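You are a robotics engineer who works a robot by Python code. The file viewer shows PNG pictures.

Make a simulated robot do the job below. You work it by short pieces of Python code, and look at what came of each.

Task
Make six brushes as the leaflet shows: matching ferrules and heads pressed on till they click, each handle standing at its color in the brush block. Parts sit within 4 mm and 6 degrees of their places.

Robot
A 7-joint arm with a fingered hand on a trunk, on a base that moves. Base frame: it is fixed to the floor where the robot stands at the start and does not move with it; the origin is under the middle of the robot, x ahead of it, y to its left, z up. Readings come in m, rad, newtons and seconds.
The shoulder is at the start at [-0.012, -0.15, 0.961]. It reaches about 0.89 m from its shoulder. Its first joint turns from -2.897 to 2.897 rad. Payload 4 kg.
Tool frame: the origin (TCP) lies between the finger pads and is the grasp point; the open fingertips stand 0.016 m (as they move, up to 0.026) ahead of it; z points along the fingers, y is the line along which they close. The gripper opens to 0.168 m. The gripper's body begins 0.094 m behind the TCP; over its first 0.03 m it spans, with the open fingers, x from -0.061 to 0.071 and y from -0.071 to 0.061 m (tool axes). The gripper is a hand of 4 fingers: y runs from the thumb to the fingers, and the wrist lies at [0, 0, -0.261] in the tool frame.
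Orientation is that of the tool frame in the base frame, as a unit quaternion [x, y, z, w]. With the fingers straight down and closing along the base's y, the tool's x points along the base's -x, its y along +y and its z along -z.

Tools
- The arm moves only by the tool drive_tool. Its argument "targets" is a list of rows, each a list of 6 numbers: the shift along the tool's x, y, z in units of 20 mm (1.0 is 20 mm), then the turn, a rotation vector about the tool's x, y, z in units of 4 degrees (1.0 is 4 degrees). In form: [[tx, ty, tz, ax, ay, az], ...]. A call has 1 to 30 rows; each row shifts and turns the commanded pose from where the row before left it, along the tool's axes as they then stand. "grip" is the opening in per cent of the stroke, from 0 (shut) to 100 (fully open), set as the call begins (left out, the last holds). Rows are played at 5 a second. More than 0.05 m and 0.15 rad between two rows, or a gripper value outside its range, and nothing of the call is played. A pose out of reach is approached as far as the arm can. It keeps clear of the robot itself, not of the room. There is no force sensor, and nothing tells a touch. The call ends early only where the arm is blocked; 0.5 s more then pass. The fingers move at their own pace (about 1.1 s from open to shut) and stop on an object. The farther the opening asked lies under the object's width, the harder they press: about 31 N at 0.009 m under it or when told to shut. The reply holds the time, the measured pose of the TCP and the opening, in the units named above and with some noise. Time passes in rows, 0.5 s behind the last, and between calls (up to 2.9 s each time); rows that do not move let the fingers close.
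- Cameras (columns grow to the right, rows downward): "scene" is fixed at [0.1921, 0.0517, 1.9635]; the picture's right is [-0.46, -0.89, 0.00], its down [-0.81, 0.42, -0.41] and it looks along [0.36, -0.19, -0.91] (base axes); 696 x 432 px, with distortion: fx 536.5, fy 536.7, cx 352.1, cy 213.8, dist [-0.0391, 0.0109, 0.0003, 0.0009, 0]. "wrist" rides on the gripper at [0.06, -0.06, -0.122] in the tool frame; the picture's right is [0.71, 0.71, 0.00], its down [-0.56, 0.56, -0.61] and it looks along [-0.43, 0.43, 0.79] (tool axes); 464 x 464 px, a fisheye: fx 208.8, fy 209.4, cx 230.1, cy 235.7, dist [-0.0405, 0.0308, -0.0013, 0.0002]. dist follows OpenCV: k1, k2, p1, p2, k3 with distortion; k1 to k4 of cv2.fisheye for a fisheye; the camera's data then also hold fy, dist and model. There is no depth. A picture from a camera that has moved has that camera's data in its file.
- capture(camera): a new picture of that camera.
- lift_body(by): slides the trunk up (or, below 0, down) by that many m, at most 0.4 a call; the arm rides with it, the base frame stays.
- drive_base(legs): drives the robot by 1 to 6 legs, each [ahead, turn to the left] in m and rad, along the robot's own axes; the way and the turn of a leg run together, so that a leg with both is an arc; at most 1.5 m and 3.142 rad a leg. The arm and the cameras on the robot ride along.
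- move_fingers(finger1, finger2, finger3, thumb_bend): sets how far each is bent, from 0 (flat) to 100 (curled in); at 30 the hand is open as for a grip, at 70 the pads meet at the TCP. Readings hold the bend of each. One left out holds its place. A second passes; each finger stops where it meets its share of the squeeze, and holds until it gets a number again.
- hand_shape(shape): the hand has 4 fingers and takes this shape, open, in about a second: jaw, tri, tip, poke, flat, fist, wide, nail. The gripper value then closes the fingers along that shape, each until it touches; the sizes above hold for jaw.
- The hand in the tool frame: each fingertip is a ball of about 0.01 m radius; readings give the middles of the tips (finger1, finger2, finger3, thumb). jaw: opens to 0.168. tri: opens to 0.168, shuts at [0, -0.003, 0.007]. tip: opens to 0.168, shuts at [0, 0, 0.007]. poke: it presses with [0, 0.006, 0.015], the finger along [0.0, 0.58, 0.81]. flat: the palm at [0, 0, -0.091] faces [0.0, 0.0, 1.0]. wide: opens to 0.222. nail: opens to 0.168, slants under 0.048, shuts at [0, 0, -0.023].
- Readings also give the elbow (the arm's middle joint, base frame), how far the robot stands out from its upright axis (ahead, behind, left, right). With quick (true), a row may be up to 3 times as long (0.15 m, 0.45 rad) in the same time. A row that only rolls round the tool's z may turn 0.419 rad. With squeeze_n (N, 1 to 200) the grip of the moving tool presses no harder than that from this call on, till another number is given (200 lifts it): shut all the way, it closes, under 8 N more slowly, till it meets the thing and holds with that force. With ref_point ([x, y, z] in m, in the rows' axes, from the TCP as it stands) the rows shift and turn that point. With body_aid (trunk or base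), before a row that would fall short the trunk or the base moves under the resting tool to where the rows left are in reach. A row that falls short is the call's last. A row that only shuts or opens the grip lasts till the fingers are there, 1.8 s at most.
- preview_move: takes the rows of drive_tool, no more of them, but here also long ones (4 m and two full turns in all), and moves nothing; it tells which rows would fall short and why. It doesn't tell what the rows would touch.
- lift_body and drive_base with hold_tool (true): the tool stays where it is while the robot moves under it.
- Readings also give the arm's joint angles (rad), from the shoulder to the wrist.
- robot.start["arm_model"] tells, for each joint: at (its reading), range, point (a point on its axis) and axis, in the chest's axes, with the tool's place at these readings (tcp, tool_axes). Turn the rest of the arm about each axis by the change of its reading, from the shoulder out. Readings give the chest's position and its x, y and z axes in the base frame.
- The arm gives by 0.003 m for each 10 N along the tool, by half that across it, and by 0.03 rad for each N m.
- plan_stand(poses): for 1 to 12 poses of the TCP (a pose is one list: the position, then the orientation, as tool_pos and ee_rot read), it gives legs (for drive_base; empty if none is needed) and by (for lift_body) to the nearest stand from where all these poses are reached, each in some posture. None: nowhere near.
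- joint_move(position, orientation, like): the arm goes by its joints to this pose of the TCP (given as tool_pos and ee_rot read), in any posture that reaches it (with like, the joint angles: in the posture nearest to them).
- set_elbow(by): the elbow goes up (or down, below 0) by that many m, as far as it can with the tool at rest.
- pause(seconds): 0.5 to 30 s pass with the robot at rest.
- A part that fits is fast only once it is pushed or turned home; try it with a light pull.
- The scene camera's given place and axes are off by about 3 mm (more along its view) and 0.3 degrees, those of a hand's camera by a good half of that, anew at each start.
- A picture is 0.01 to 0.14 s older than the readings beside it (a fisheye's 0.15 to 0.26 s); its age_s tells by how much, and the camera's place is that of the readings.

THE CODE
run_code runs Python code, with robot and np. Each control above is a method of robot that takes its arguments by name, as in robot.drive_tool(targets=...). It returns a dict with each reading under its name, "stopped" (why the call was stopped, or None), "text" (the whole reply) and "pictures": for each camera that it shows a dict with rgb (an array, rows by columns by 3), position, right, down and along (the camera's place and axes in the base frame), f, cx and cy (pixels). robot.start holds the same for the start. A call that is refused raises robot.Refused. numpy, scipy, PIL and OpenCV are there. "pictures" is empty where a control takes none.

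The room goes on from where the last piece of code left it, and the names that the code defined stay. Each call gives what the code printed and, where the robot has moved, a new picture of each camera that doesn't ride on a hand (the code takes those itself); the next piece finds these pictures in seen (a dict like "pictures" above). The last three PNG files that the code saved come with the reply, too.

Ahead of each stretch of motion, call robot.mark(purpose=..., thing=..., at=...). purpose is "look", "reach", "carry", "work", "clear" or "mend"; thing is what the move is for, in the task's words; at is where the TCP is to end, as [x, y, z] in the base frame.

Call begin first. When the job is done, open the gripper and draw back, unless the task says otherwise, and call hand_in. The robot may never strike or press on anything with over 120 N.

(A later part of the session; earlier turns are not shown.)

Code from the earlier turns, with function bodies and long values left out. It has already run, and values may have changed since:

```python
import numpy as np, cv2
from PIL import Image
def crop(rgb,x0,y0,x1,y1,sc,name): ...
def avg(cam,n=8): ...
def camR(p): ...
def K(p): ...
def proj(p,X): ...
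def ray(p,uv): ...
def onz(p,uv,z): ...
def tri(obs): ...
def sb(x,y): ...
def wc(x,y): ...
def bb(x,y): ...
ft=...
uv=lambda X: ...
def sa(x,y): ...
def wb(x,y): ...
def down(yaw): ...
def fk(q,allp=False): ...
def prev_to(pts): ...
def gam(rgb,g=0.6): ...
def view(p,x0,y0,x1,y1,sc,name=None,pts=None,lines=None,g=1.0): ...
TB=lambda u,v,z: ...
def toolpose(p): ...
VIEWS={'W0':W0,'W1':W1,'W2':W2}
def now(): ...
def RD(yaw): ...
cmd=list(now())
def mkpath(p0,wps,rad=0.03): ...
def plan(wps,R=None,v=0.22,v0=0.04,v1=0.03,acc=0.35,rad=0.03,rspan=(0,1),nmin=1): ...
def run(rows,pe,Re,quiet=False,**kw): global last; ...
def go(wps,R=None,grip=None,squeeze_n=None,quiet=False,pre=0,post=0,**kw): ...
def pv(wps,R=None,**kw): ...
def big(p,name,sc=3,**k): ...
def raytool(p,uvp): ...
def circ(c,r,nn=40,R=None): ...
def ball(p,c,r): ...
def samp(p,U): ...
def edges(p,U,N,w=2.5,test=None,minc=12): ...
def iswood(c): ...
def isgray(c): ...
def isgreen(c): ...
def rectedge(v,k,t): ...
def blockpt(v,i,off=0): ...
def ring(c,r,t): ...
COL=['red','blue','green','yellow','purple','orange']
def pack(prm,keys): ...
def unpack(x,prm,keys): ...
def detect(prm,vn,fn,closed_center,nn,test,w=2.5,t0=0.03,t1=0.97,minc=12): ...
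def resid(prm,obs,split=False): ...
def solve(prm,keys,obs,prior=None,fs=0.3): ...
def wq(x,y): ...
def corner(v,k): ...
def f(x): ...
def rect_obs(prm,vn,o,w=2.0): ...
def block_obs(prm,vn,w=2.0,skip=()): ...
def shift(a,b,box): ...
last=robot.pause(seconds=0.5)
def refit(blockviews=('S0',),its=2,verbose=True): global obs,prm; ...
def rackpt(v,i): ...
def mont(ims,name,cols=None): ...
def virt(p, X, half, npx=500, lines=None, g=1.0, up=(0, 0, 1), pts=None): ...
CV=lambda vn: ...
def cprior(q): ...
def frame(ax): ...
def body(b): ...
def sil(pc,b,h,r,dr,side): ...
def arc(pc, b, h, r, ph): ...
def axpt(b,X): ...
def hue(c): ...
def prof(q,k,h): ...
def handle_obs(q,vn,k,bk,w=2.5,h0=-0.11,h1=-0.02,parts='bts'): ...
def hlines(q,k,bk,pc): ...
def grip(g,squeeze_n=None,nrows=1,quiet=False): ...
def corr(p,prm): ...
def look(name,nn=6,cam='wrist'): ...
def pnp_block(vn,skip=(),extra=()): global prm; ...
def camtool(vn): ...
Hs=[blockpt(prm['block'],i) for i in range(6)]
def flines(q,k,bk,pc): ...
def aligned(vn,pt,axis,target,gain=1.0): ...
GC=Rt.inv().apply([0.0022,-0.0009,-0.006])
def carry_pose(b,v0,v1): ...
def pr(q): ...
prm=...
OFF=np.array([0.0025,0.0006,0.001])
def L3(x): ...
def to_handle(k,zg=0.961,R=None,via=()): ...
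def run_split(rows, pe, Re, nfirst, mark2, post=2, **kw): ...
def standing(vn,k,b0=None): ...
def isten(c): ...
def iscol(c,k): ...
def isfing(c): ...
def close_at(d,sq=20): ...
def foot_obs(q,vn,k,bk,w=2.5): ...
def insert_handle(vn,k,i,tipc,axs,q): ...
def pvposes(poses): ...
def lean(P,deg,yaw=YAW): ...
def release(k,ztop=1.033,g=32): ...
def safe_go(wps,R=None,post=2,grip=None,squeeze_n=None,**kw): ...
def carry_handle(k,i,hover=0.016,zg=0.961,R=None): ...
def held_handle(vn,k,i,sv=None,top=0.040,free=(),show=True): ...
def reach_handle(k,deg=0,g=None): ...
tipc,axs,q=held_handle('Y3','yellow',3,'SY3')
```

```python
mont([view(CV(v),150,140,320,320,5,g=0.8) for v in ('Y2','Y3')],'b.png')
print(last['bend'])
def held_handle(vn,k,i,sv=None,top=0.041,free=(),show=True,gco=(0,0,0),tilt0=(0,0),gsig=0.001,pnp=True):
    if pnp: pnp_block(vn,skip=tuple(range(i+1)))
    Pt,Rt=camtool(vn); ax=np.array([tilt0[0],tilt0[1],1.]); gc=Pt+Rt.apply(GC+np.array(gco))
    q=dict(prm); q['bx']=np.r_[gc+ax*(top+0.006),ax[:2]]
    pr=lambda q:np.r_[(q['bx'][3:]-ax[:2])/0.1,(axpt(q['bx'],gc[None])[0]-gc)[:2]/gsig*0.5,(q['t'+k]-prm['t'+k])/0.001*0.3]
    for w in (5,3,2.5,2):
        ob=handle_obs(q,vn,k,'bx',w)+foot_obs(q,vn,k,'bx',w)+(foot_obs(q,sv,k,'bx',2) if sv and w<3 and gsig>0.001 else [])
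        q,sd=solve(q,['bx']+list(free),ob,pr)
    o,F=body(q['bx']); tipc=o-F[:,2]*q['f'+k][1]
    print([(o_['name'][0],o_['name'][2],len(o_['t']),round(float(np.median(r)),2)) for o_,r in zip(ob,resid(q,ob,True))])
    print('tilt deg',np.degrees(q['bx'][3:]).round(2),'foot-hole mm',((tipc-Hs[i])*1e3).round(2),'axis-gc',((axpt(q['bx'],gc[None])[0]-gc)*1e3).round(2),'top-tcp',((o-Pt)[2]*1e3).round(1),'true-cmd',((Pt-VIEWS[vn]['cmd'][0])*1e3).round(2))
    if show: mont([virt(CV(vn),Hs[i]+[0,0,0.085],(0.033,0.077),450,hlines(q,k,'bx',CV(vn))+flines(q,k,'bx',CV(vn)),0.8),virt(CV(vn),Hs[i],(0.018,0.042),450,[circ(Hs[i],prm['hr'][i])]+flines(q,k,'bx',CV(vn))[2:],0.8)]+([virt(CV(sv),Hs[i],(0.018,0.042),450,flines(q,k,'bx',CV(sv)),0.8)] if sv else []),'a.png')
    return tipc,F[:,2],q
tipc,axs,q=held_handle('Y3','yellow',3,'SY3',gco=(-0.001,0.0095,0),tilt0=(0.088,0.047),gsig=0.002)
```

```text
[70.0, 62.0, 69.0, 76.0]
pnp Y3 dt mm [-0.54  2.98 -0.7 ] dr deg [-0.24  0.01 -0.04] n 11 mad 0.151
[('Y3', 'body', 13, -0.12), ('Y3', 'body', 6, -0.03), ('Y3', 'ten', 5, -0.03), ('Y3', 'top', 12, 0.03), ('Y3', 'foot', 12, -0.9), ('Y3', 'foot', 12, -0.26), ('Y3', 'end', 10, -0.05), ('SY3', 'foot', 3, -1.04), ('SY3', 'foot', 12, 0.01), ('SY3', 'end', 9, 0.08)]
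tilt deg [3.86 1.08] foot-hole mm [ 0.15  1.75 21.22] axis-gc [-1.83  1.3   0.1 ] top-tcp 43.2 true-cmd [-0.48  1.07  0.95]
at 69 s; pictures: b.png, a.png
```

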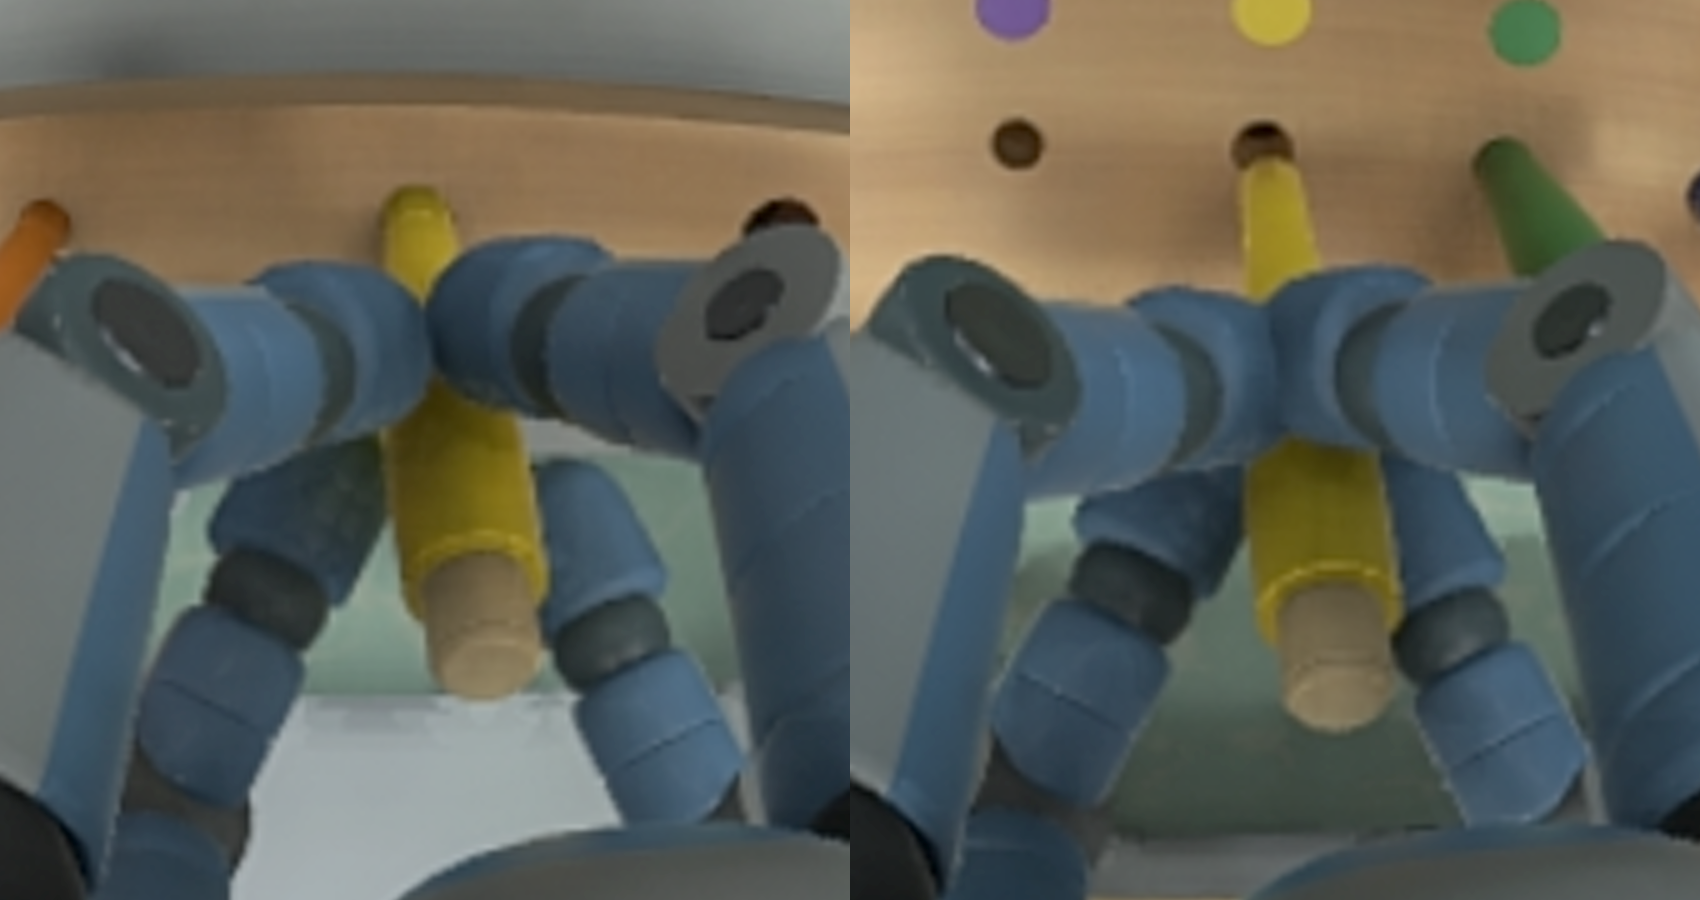

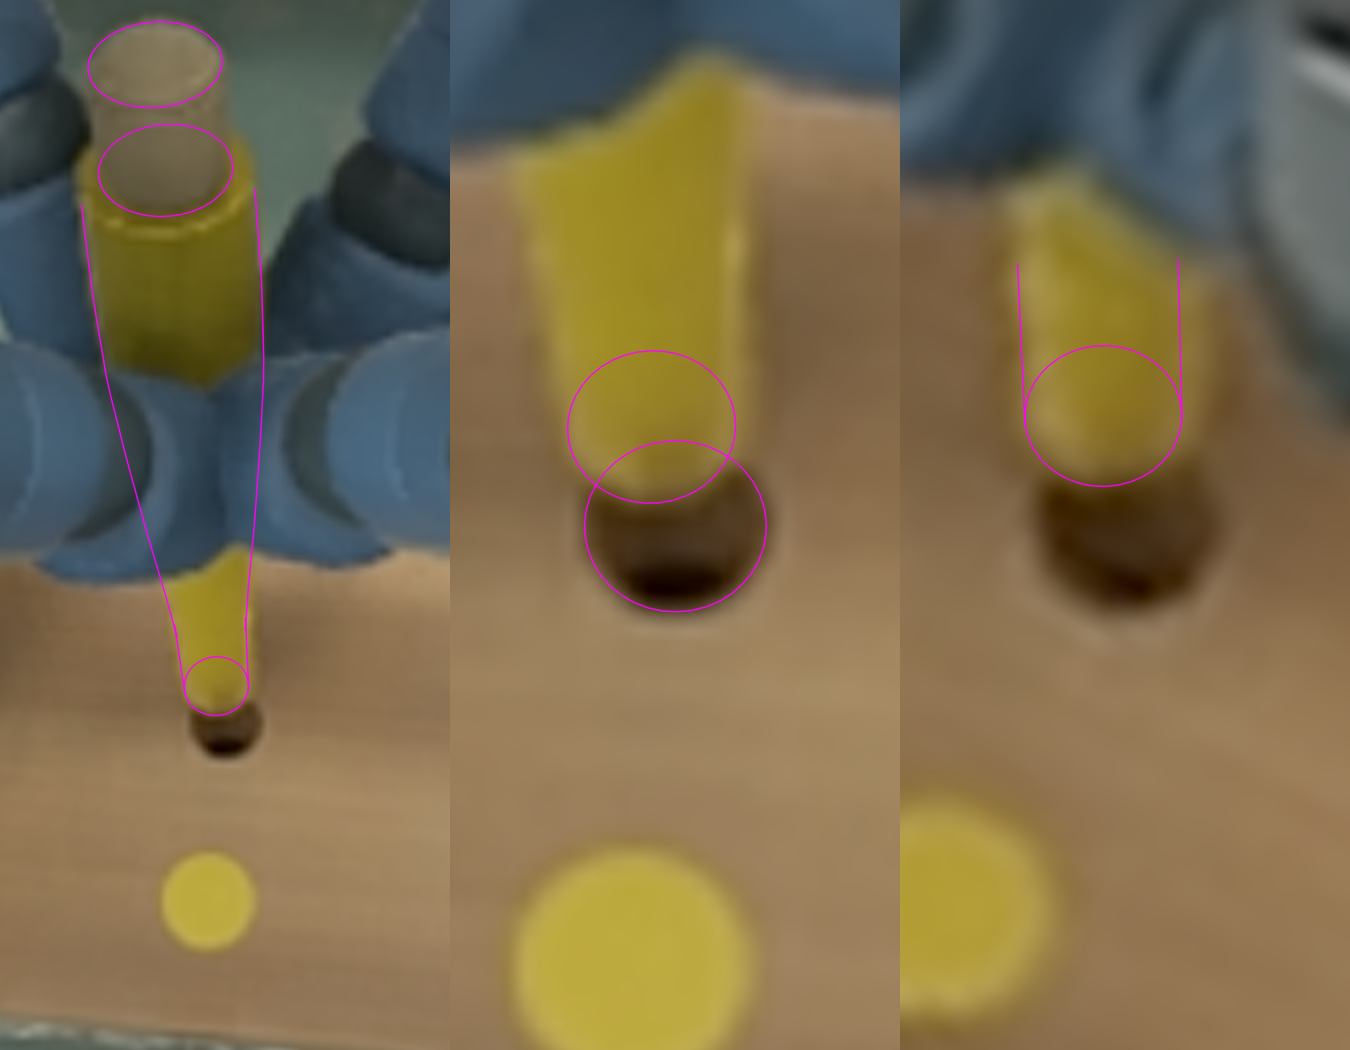

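```python
_shift=shift
def shift(a,b,box):
    try: return _shift(a,b,box)
    except Exception as e: return np.array([9.,9.])
def topbox(vn,b):
    u=proj(CV(vn),body(b)[0]-body(b)[1][:,2]*0.008)[0]; return (int(u[0])-13,int(u[1])-20,int(u[0])+14,int(u[1])+17)
def insert_handle(vn,k,i,tipc,axs,q):
    H=Hs[i]; Pn,Rn=aligned(vn,tipc,axs,H+[0,0,0.007],gain=1.0 if np.hypot(*axs[:2])>0.008 else 0)
    L=np.linalg.norm(Pn-cmd[0]); box=topbox(vn,q['bx'])
    go([Pn,Pn-[0,0,0.014]],Rn,v=0.03,v0=0.03,v1=0.02,rad=0.002,rspan=(0,L/(L+0.014)),post=1)
    v2=vn+'i'; look(v2); pnp_block(v2,skip=tuple(range(i+1)))
    sh=shift(VIEWS[vn],VIEWS[v2],box); b=carry_pose(q['bx'],vn,v2); o,F=body(b); t=o-F[:,2]*0.14
    print('shift',sh,'foot',((t-H)*1e3).round(2),'tilt',np.degrees(b[3:]).round(2))
    Image.fromarray(virt(CV(v2),H+[0,0,0.02],(0.025,0.04),450,None,0.8)).save('a.png')
    if t[2]-H[2]>-0.0045 or np.abs(sh).max()>1.2: print('CHECK'); return False
    return finish_handle(vn,i,q,t)
def finish_handle(vn,i,q,t):
    H=Hs[i]; box=topbox(vn,q['bx']); dz=-0.029-(t[2]-H[2])
    go([cmd[0]+np.r_[-(t-H)[:2]*0.7,dz]],v=0.06,v0=0.03,v1=0.01)
    v3=vn+'s'; look(v3); pnp_block(v3,skip=tuple(range(i+1)))
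    sh=shift(VIEWS[vn],VIEWS[v3],box); b=carry_pose(q['bx'],vn,v3); o,F=body(b); t=o-F[:,2]*0.14
    print('shift',sh,'foot',((t-H)*1e3).round(2),'tilt',np.degrees(b[3:]).round(2))
    return True
ok=insert_handle('Y3','yellow',3,tipc+[0.0002,-0.0003,0],axs,q)
```

```text
n 7 t 70.7 stop None pos [0.6147 0.0718 0.9808] err mm [-0.6 -1.1  0.3] rot err [-0.04  0.05  0.06] read-cam [2.5 1.2 0.2] w 0.0127
   q [0.939, -1.868, 1.159, 0.295, -0.483, 1.627, 0.653] chest z 1.1016 tips [[9.4, 0.3, 4.9], [0.0, 26.3, 4.5], [-13.0, 0.0, 5.0], [-0.4, -6.5, 2.4]]
pnp Y3i dt mm [-0.87  2.95 -1.31] dr deg [-0.13 -0.32  0.  ] n 11 mad 0.129
shift [0.5785 0.1443] foot [ 0.02  0.51 -8.42] tilt [-0.31  0.23]
n 3 t 71.8 stop None pos [0.6148 0.0719 0.964 ] err mm [-0.4 -0.6  4. ] rot err [ 0.06 -0.02  0.11] read-cam [ 1.3  1.3 -0.3] w 0.0127
   q [0.963, -1.885, 1.227, 0.23, -0.508, 1.625, 0.672] chest z 1.1017 tips [[9.4, 0.3, 4.9], [0.0, 26.3, 4.5], [-12.1, 0.4, 5.4], [-0.4, -6.5, 2.4]]
pnp Y3s dt mm [-0.23  2.72 -1.55] dr deg [-0.19 -0.15 -0.01] n 11 mad 0.16
shift [0.3858 1.0803] foot [  0.29   0.28 -25.75] tilt [-0.21  0.19]
at 72 s; pictures: scene, a.png
```

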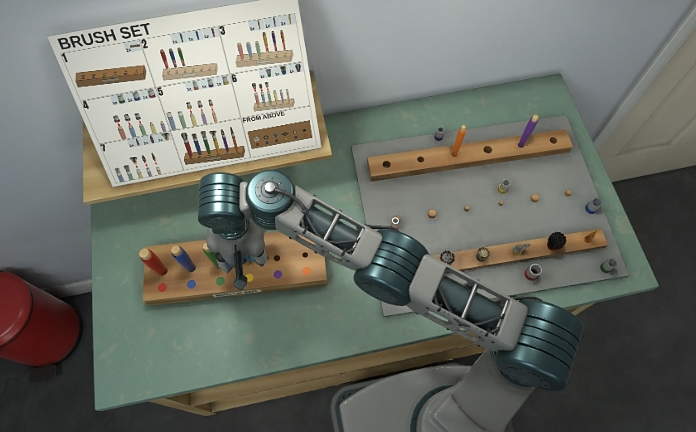

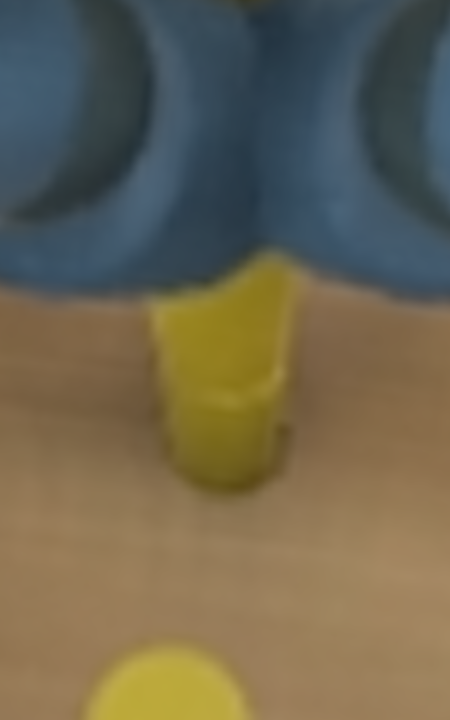

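```python
release('yellow handle',g=37)
reach_handle('purple',g=30)
look('P1'); d=standing('P1','purple')
print(((VIEWS['P1']['read']-cmd[0])*1e3).round(1))
```

```text
n 20 t 77.7 stop None pos [ 0.6011 -0.603   0.9605] err mm [ 0.5 -2.2  0.5] rot err [-0.1   0.09  0.04] read-cam [ 2.  -0.3  0.4] w 0.0499
   q [1.094, -0.644, 1.124, 0.445, -0.621, 1.574, -0.585] chest z 1.1042 tips [[35.1, -0.1, 6.5], [0.7, 33.3, 5.9], [-33.8, -0.1, 5.5], [-0.5, -33.3, 6.3]]
[('body', 34, 0.04), ('ten', 5, 0.21), ('body', 40, 0.04), ('ten', 4, -0.18), ('top', 12, -0.21), ('sh', 12, -0.08)]
[ 0.6026 -0.6019  1.001  -0.0007 -0.001 ] axis-gc mm [-0.58  2.01  0.  ] top-tcp 0.0405
[ 2.6 -2.6  0.9]
at 78 s; pictures: scene, a.png
```

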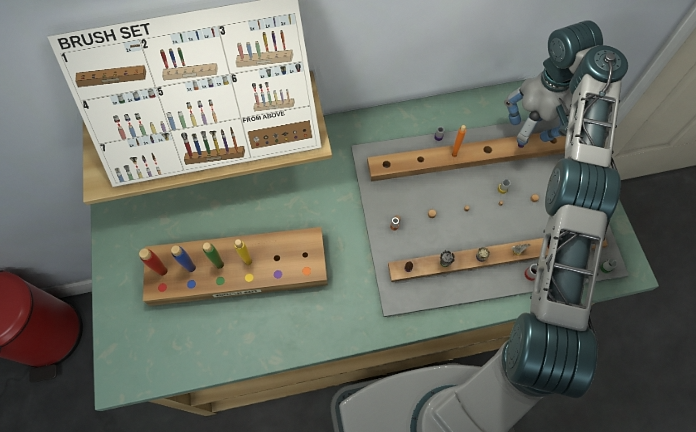

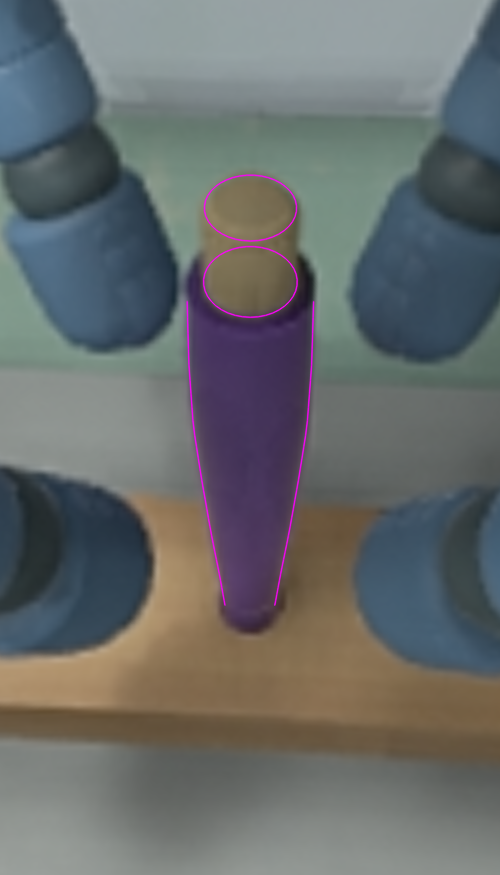

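```python
def close_at(d,g,sq=200,n=5):
    pe=cmd[0]+np.r_[d[:2],0]
    rows=[[float(x) for x in cmd[1].inv().apply(pe-cmd[0])/0.02]+[0.,0.,0.]]+[[0.]*6]*(n-1)
    r=run(rows,pe,cmd[1],grip=g,squeeze_n=sq); print('bend',r['bend']); return r
close_at(np.array([0.0003,0.0016]),4)
look('P2'); view(CV('P2'),150,140,320,320,5,'a.png',g=0.8);
```

```text
n 5 t 79.2 stop None pos [ 0.6018 -0.6019  0.9603] err mm [ 1.  -2.7  0.3] rot err [-0.05  0.12  0.02] read-cam [-0.4 -0.  -0.5] w 0.0126
   q [1.103, -0.658, 1.124, 0.445, -0.627, 1.573, -0.576] chest z 1.1042 tips [[14.0, -0.5, 6.1], [0.1, 15.8, 5.6], [-14.3, -0.4, 6.4], [1.0, -12.4, 6.1]]
bend [68.0, 67.0, 68.0, 67.0]
at 79 s; pictures: scene, a.png
```

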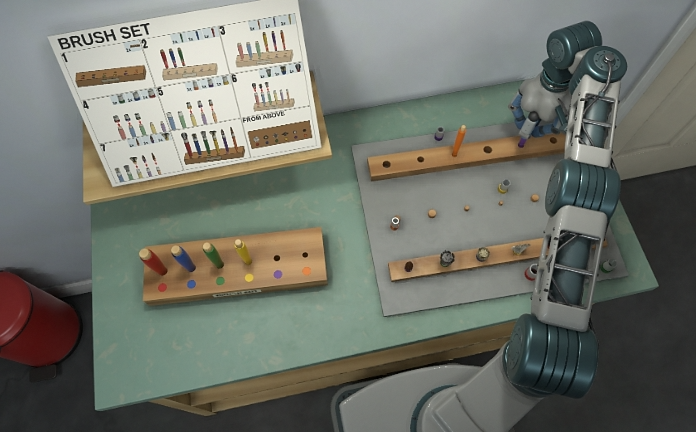

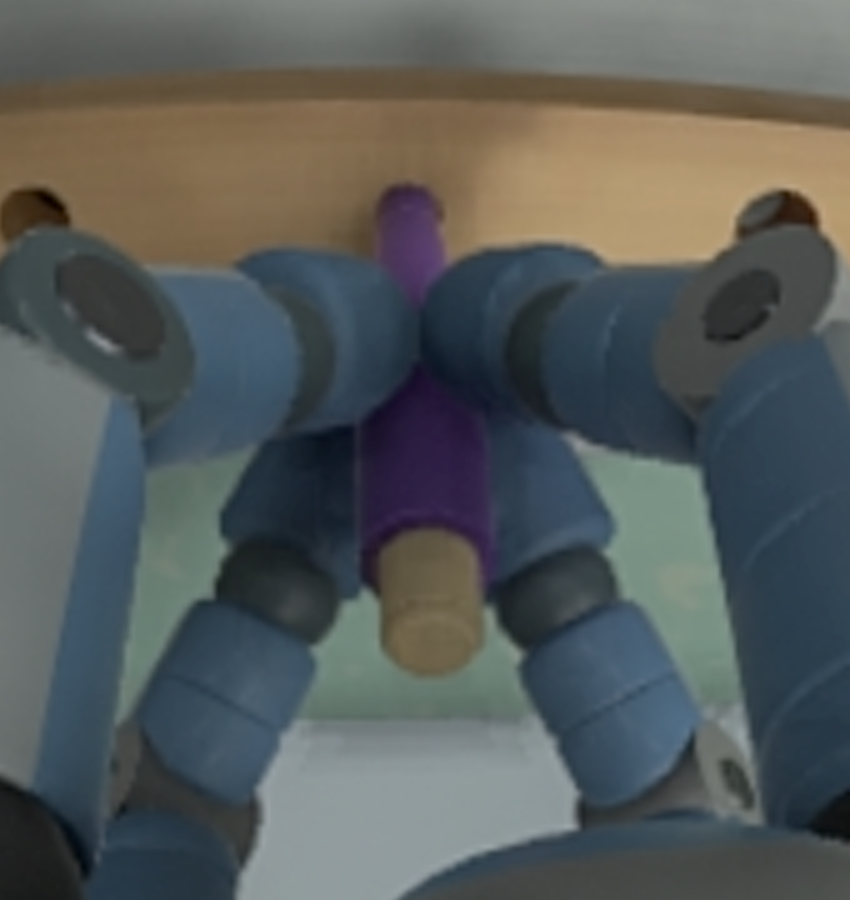

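```python
carry_handle('purple',4)
look('P3'); look('SP3',6,'scene')
def tipc_off(vn):
    t=VIEWS[vn]['tips']; return np.array([(t[0,0]+t[2,0])/2,(t[1,1]+t[3,1])/2,0])
print(tipc_off('P3'))
tipc,axs,q=held_handle('P3','purple',4,'SP3',gco=tipc_off('P3'),gsig=0.0012)
```

```text
n 21 t 83.6 stop None pos [0.6016 0.0202 1.0099] err mm [0.3 0.3 0.7] rot err [ 0.22 -0.02 -0.06] read-cam [ 1.5 -1.2 -0.1] w 0.0125
   q [1.025, -1.895, 0.913, 0.66, -0.267, 1.567, 0.38] chest z 1.1038 tips [[14.0, -0.5, 6.1], [0.0, 14.7, 6.2], [-14.2, 0.8, 5.2], [1.0, -12.4, 6.1]]
[-0.0001  0.0011  0.    ]
pnp P3 dt mm [-1.23  2.61 -0.14] dr deg [-0.28 -0.18  0.02] n 10 mad 0.152
[('P3', 'body', 7, -0.18), ('P3', 'ten', 5, 0.06), ('P3', 'body', 10, -0.11), ('P3', 'top', 8, -0.15), ('P3', 'sh', 12, -0.08), ('P3', 'foot', 12, 0.11), ('P3', 'foot', 12, 0.06), ('P3', 'end', 8, -0.09), ('SP3', 'foot', 8, 0.08), ('SP3', 'foot', 12, 0.39), ('SP3', 'end', 6, 0.46)]
tilt deg [0.72 1.02] foot-hole mm [-1.48 -0.86 19.99] axis-gc [-0.59  0.44 -0.  ] top-tcp 42.4 true-cmd [-0.52  2.35  0.89]
at 84 s; pictures: scene, a.png
```

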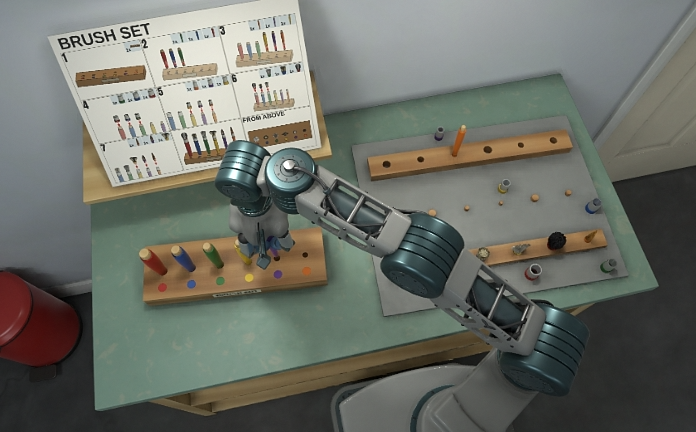

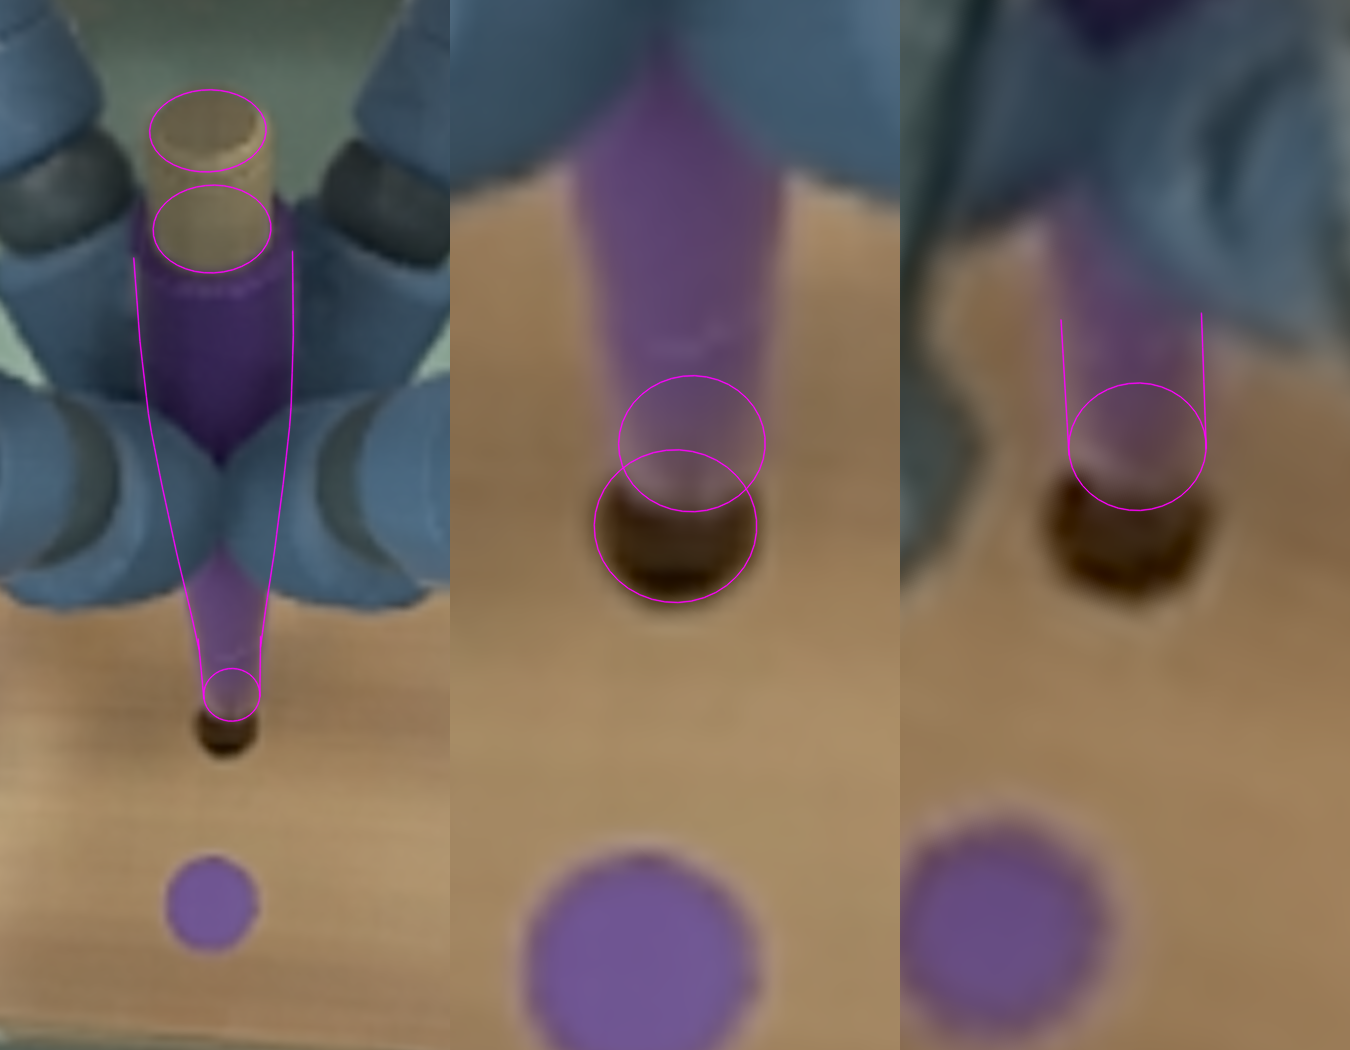

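```python
ok=insert_handle('P3','purple',4,tipc,axs,q)
```

```text
n 6 t 85.8 stop None pos [0.6034 0.0188 0.9828] err mm [ 1.8 -0.2  0.5] rot err [-0.12 -0.08 -0.11] read-cam [-0.  -0.3 -0.8] w 0.0125
   q [1.154, -2.004, 1.035, 0.532, -0.262, 1.553, 0.356] chest z 1.1038 tips [[14.0, -0.5, 6.1], [0.0, 14.7, 6.2], [-14.2, 0.8, 5.2], [1.0, -12.4, 6.1]]
pnp P3i dt mm [-1.14  1.6  -1.2 ] dr deg [-0.16 -0.02  0.05] n 10 mad 0.139
shift [-0.0477  0.2591] foot [ 1.13 -1.54 -8.48] tilt [0.08 0.22]
n 3 t 86.9 stop None pos [0.6016 0.0201 0.9632] err mm [ 0.8 -0.   1.5] rot err [-0.12 -0.11 -0.09] read-cam [ 1.6 -0.4 -1. ] w 0.0125
   q [1.204, -2.049, 1.119, 0.447, -0.265, 1.555, 0.356] chest z 1.1038 tips [[14.0, -0.5, 6.1], [0.0, 14.7, 6.2], [-14.2, 0.8, 5.2], [1.0, -12.4, 6.1]]
pnp P3s dt mm [-0.23  1.55 -1.6 ] dr deg [-0.27 -0.05  0.02] n 10 mad 0.153
shift [-0.0075 -0.8762] foot [  0.33  -0.84 -28.35] tilt [0.03 0.34]
at 87 s; pictures: scene, a.png
```

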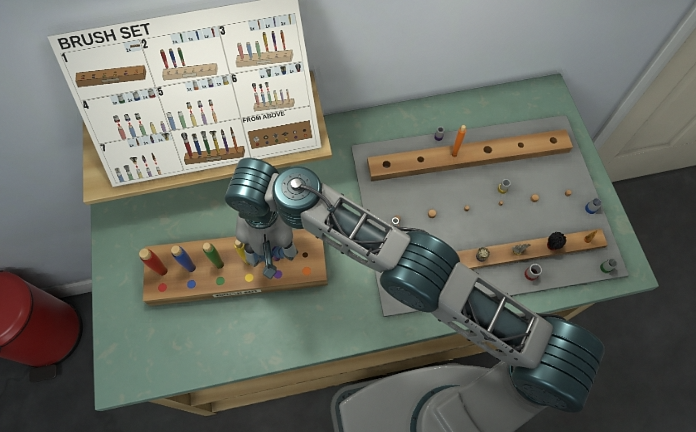

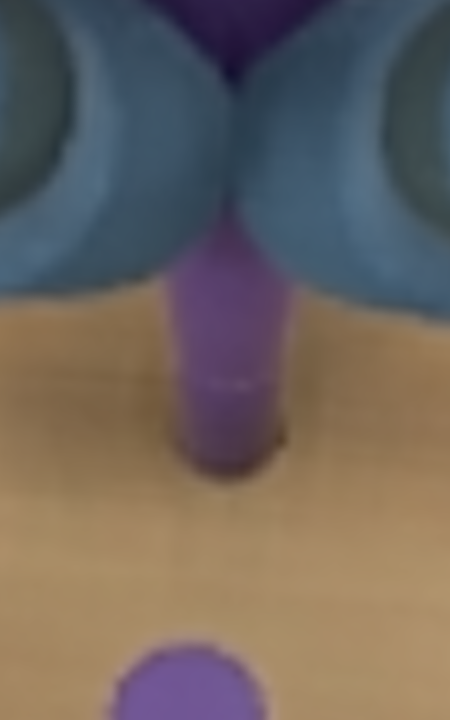

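```python
release('purple handle',g=30)
OFF=np.array([0.0022,-0.0005,0.001])
reach_handle('orange',g=28)
OFF=np.array([0.0025,0.0006,0.001])
look('O1'); d=standing('O1','orange')
```

```text
n 16 t 92.0 stop None pos [ 0.6501 -0.446   0.9591] err mm [ 0.1  1.5 -0.9] rot err [ 0.14 -0.02  0.13] read-cam [-1.2 -0.1  0.3] w 0.0459
   q [1.306, -1.203, 1.119, 0.457, -0.574, 1.564, -0.286] chest z 1.1037 tips [[32.9, 0.5, 6.7], [-0.3, 33.3, 7.7], [-33.5, 0.1, 7.0], [-0.4, -32.6, 7.4]]
[('body', 33, -0.05), ('ten', 5, 0.12), ('body', 38, -0.03), ('ten', 5, -0.11), ('top', 10, 0.01), ('sh', 12, 0.03)]
[ 0.6524 -0.4494  1.0006 -0.0003  0.0003] axis-gc mm [ 0.08 -2.54  0.  ] top-tcp 0.0416
at 92 s; pictures: scene, a.png
```

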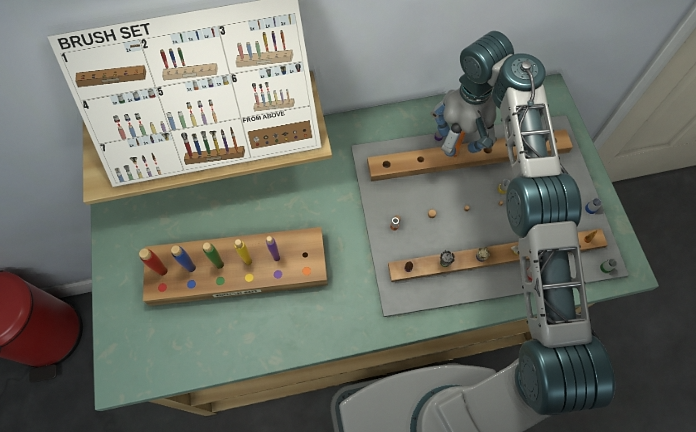

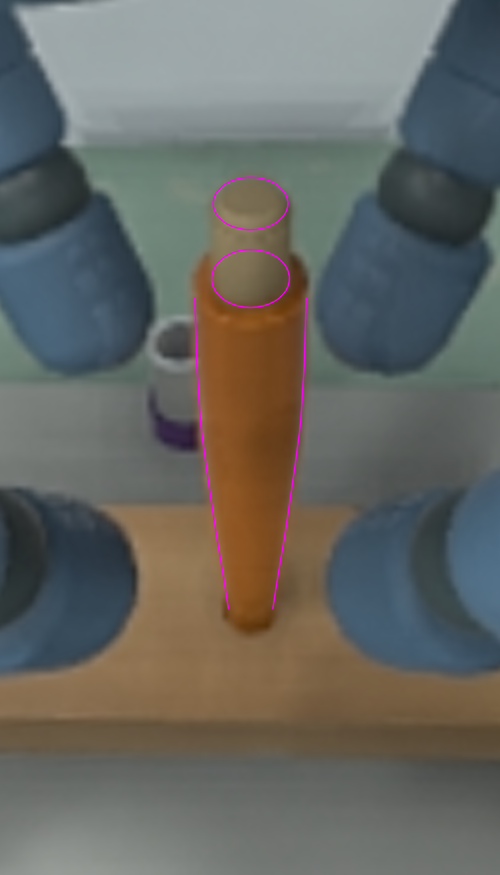

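```python
r=close_at(np.array([0.0,-0.0025]),2.5)
look('O2'); t=np.array(r['fingertips']); rr_=np.hypot(t[:,0],t[:,1]); print(rr_)
assert np.ptp(rr_)<0.006
carry_handle('orange',5)
look('O3'); look('SO3',6,'scene'); print(tipc_off('O3'))
tipc,axs,q=held_handle('O3','orange',5,'SO3',gco=tipc_off('O3'),gsig=0.001)
```

```text
n 5 t 93.5 stop None pos [ 0.6506 -0.4496  0.9598] err mm [ 0.6  0.4 -0.2] rot err [ 0.25 -0.05  0.19] read-cam [ 0.9 -0.1  0.1] w 0.0116
   q [1.293, -1.183, 1.114, 0.463, -0.572, 1.562, -0.295] chest z 1.1037 tips [[14.0, 0.7, 6.1], [-0.1, 13.7, 5.9], [-12.4, 0.6, 4.0], [-0.5, -13.3, 4.8]]
bend [68.0, 68.0, 69.0, 67.0]
[0.014  0.0137 0.0124 0.0133]
n 17 t 97.5 stop None pos [ 0.5801 -0.0355  1.0114] err mm [-0.5  1.   2.1] rot err [0.1  0.11 0.03] read-cam [ 2.6  0.2 -1.4] w 0.012
   q [1.33, -2.073, 0.911, 0.66, -0.375, 1.569, 0.361] chest z 1.1038 tips [[14.2, 0.2, 5.6], [-0.1, 13.7, 5.9], [-12.4, 0.6, 4.0], [-0.5, -13.3, 4.8]]
[0.0009 0.0002 0.    ]
pnp O3 dt mm [-1.12  2.97 -1.56] dr deg [-0.31 -0.39  0.02] n 9 mad 0.108
[('O3', 'body', 8, 0.12), ('O3', 'ten', 5, -0.06), ('O3', 'body', 12, 0.38), ('O3', 'top', 12, -0.08), ('O3', 'sh', 12, -0.09), ('O3', 'foot', 12, 0.11), ('O3', 'foot', 12, 0.15), ('O3', 'end', 8, -0.08)]
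tilt deg [0.29 1.62] foot-hole mm [-2.15 -0.82 20.72] axis-gc [-0.4   0.04  0.  ] top-tcp 42.7 true-cmd [-0.76  3.32  1.26]
at 97 s; pictures: scene, a.png
```

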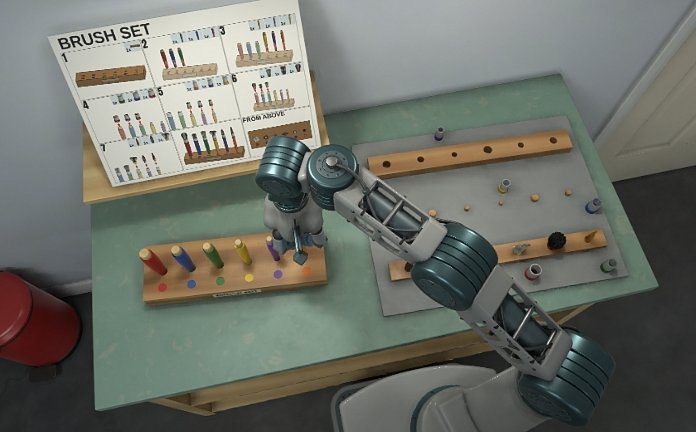

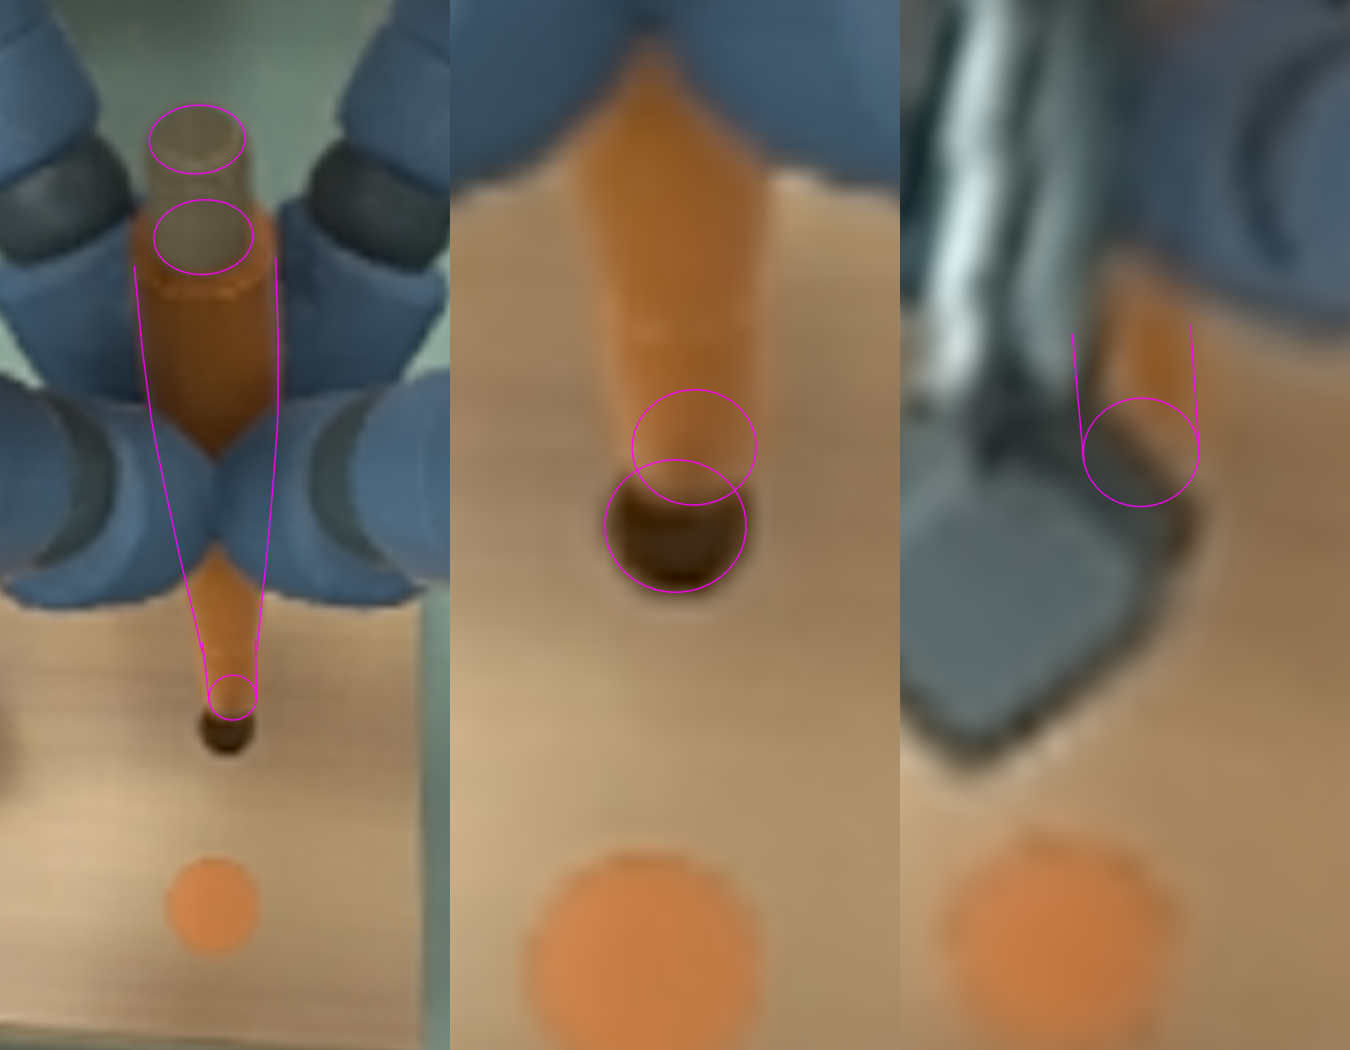

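```python
H=Hs[5]; Pn,Rn=aligned('O3',tipc,axs,H+[0,0,0.008]); Pn=Pn+[-0.0005,0.0008,0]
go([Pn,Pn-[0,0,0.004]],Rn,v=0.03,v0=0.03,v1=0.01,rad=0.002,rspan=(0,0.75),post=2)
look('O4'); pnp_block('O4',skip=tuple(range(6)))
b=carry_pose(q['bx'],'O3','O4'); o,F=body(b); t=o-F[:,2]*0.14
print('foot',((t-H)*1e3).round(2),'tilt',np.degrees(b[3:]).round(2),shift(VIEWS['O3'],VIEWS['O4'],topbox('O3',q['bx'])))
p=cmd[0]-np.r_[(t-H)[:2],0]
go([p-[0,0,0.001],p-[0,0,t[2]-H[2]+0.008]],v=0.025,v0=0.01,v1=0.02,rad=0.001,post=1)
look('O5'); pnp_block('O5',skip=tuple(range(6)))
b=carry_pose(q['bx'],'O3','O5'); o,F=body(b); t=o-F[:,2]*0.14; sh=shift(VIEWS['O3'],VIEWS['O5'],topbox('O3',q['bx']))
print('foot',((t-H)*1e3).round(2),'tilt',np.degrees(b[3:]).round(2),sh)
if t[2]-H[2]<-0.005 and np.abs(sh).max()<1.2: finish_handle('O3',5,q,t)
Image.fromarray(virt(CV('O5'),H+[0,0,0.02],(0.025,0.04),450,None,0.8)).save('a.png')
```

```text
n 5 t 99.0 stop None pos [ 0.5839 -0.0384  0.9942] err mm [ 2.1 -0.8  1.6] rot err [ 0.14 -0.12 -0.09] read-cam [ 0.2  0.5 -0.4] w 0.0119
   q [1.386, -2.1, 0.932, 0.682, -0.391, 1.504, 0.347] chest z 1.1038 tips [[14.2, 0.2, 5.6], [-0.1, 13.7, 5.9], [-12.4, 0.6, 4.0], [-0.5, -13.3, 4.8]]
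pnp O4 dt mm [-1.4   2.84 -0.61] dr deg [-0.1  -0.02  0.08] n 9 mad 0.128
foot [ 0.8  -0.18  3.8 ] tilt [ 0.15 -0.25] [-0.6037  0.0144]
n 4 t 100.4 stop None pos [ 0.581  -0.0386  0.9823] err mm [ 0.1 -1.2  1.5] rot err [ 0.26  0.   -0.12] read-cam [1.2 0.7 0.4] w 0.0119
   q [1.443, -2.15, 0.981, 0.634, -0.382, 1.503, 0.332] chest z 1.1038 tips [[14.2, 0.2, 5.6], [-0.1, 13.7, 5.9], [-12.4, 0.6, 4.0], [-0.5, -13.3, 4.8]]
pnp O5 dt mm [-0.46  3.09 -1.2 ] dr deg [-0.26 -0.19  0.11] n 9 mad 0.135
foot [-0.66 -0.5  -8.41] tilt [ 0.1  -0.21] [-0.6155 -0.3303]
n 3 t 101.5 stop None pos [ 0.5819 -0.0362  0.9622] err mm [0.5 0.8 2.1] rot err [0.21 0.03 0.  ] read-cam [ 2.  -1.   0.2] w 0.012
   q [1.503, -2.201, 1.059, 0.56, -0.363, 1.499, 0.305] chest z 1.1038 tips [[14.2, 0.2, 5.6], [-0.1, 13.7, 5.9], [-12.4, 0.6, 4.0], [-0.5, -13.3, 4.8]]
pnp O3s dt mm [-0.68  1.4  -0.91] dr deg [-0.18 -0.14 -0.05] n 9 mad 0.113
shift [-0.5686 -0.3412] foot [ -0.25   0.21 -28.23] tilt [ 0.16 -0.25]
at 102 s; pictures: scene, a.png
```

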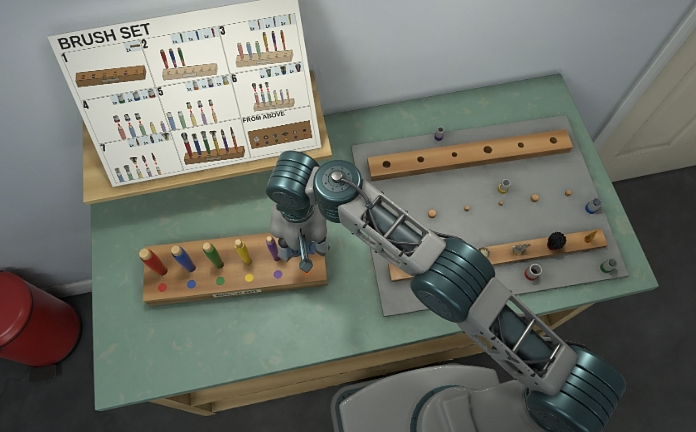

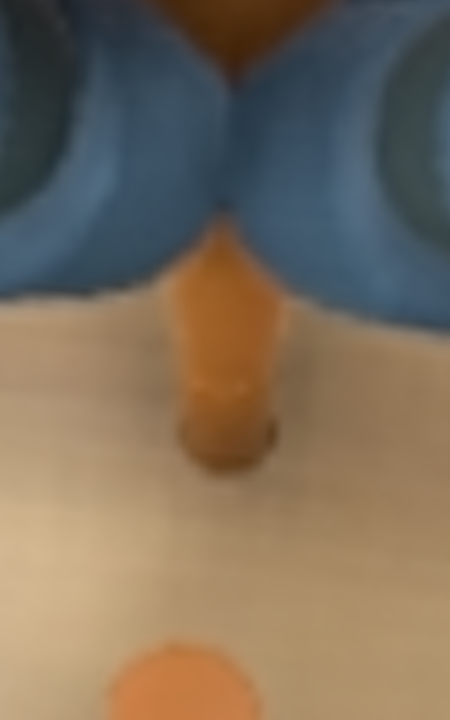

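```python
ft['green']=np.array([490+122.5-.5,215+47.5-.5]); ft['red']=np.array([490+46-.5,215+54.5-.5])
FP={k:onz(CV('S2'),ft[k],0.897)[0] for k in COL}; print(FP)
def vis(vn,X):
    u=proj(CV(vn),X)[0]; p=VIEWS[vn]
    return np.hypot(u[0]-230,u[1]-235)<215 if p['model']=='fisheye' else True
sel={'red':['S2','W4d','W2'],'blue':['S2','W4d','W0'],'green':['S2','W4d','W0'],'yellow':['S2','W4d','Y1'],'purple':['S2','O1','Y1'],'orange':['S2','W4d','B1']}
ims=[]
for j in range(3):
    for k in COL:
        v=sel[k][j]; X=FP[k]-[0,0,0.02]
        ims.append(virt(CV(v),X,(0.025,0.035),300,[circ(FP[k],0.002),circ(FP[k]-[0,0,0.04],0.002)],0.8))
mont(ims,'a.png',6)
```

```text
{'red': array([ 0.3327, -0.4483,  0.897 ]), 'blue': array([ 0.3999, -0.6591,  0.897 ]), 'green': array([ 0.271 , -0.6011,  0.897 ]), 'yellow': array([ 0.5314, -0.5067,  0.897 ]), 'purple': array([ 0.7188, -0.4483,  0.897 ]), 'orange': array([ 0.5633, -0.2411,  0.897 ])}
at 102 s; pictures: a.png
```

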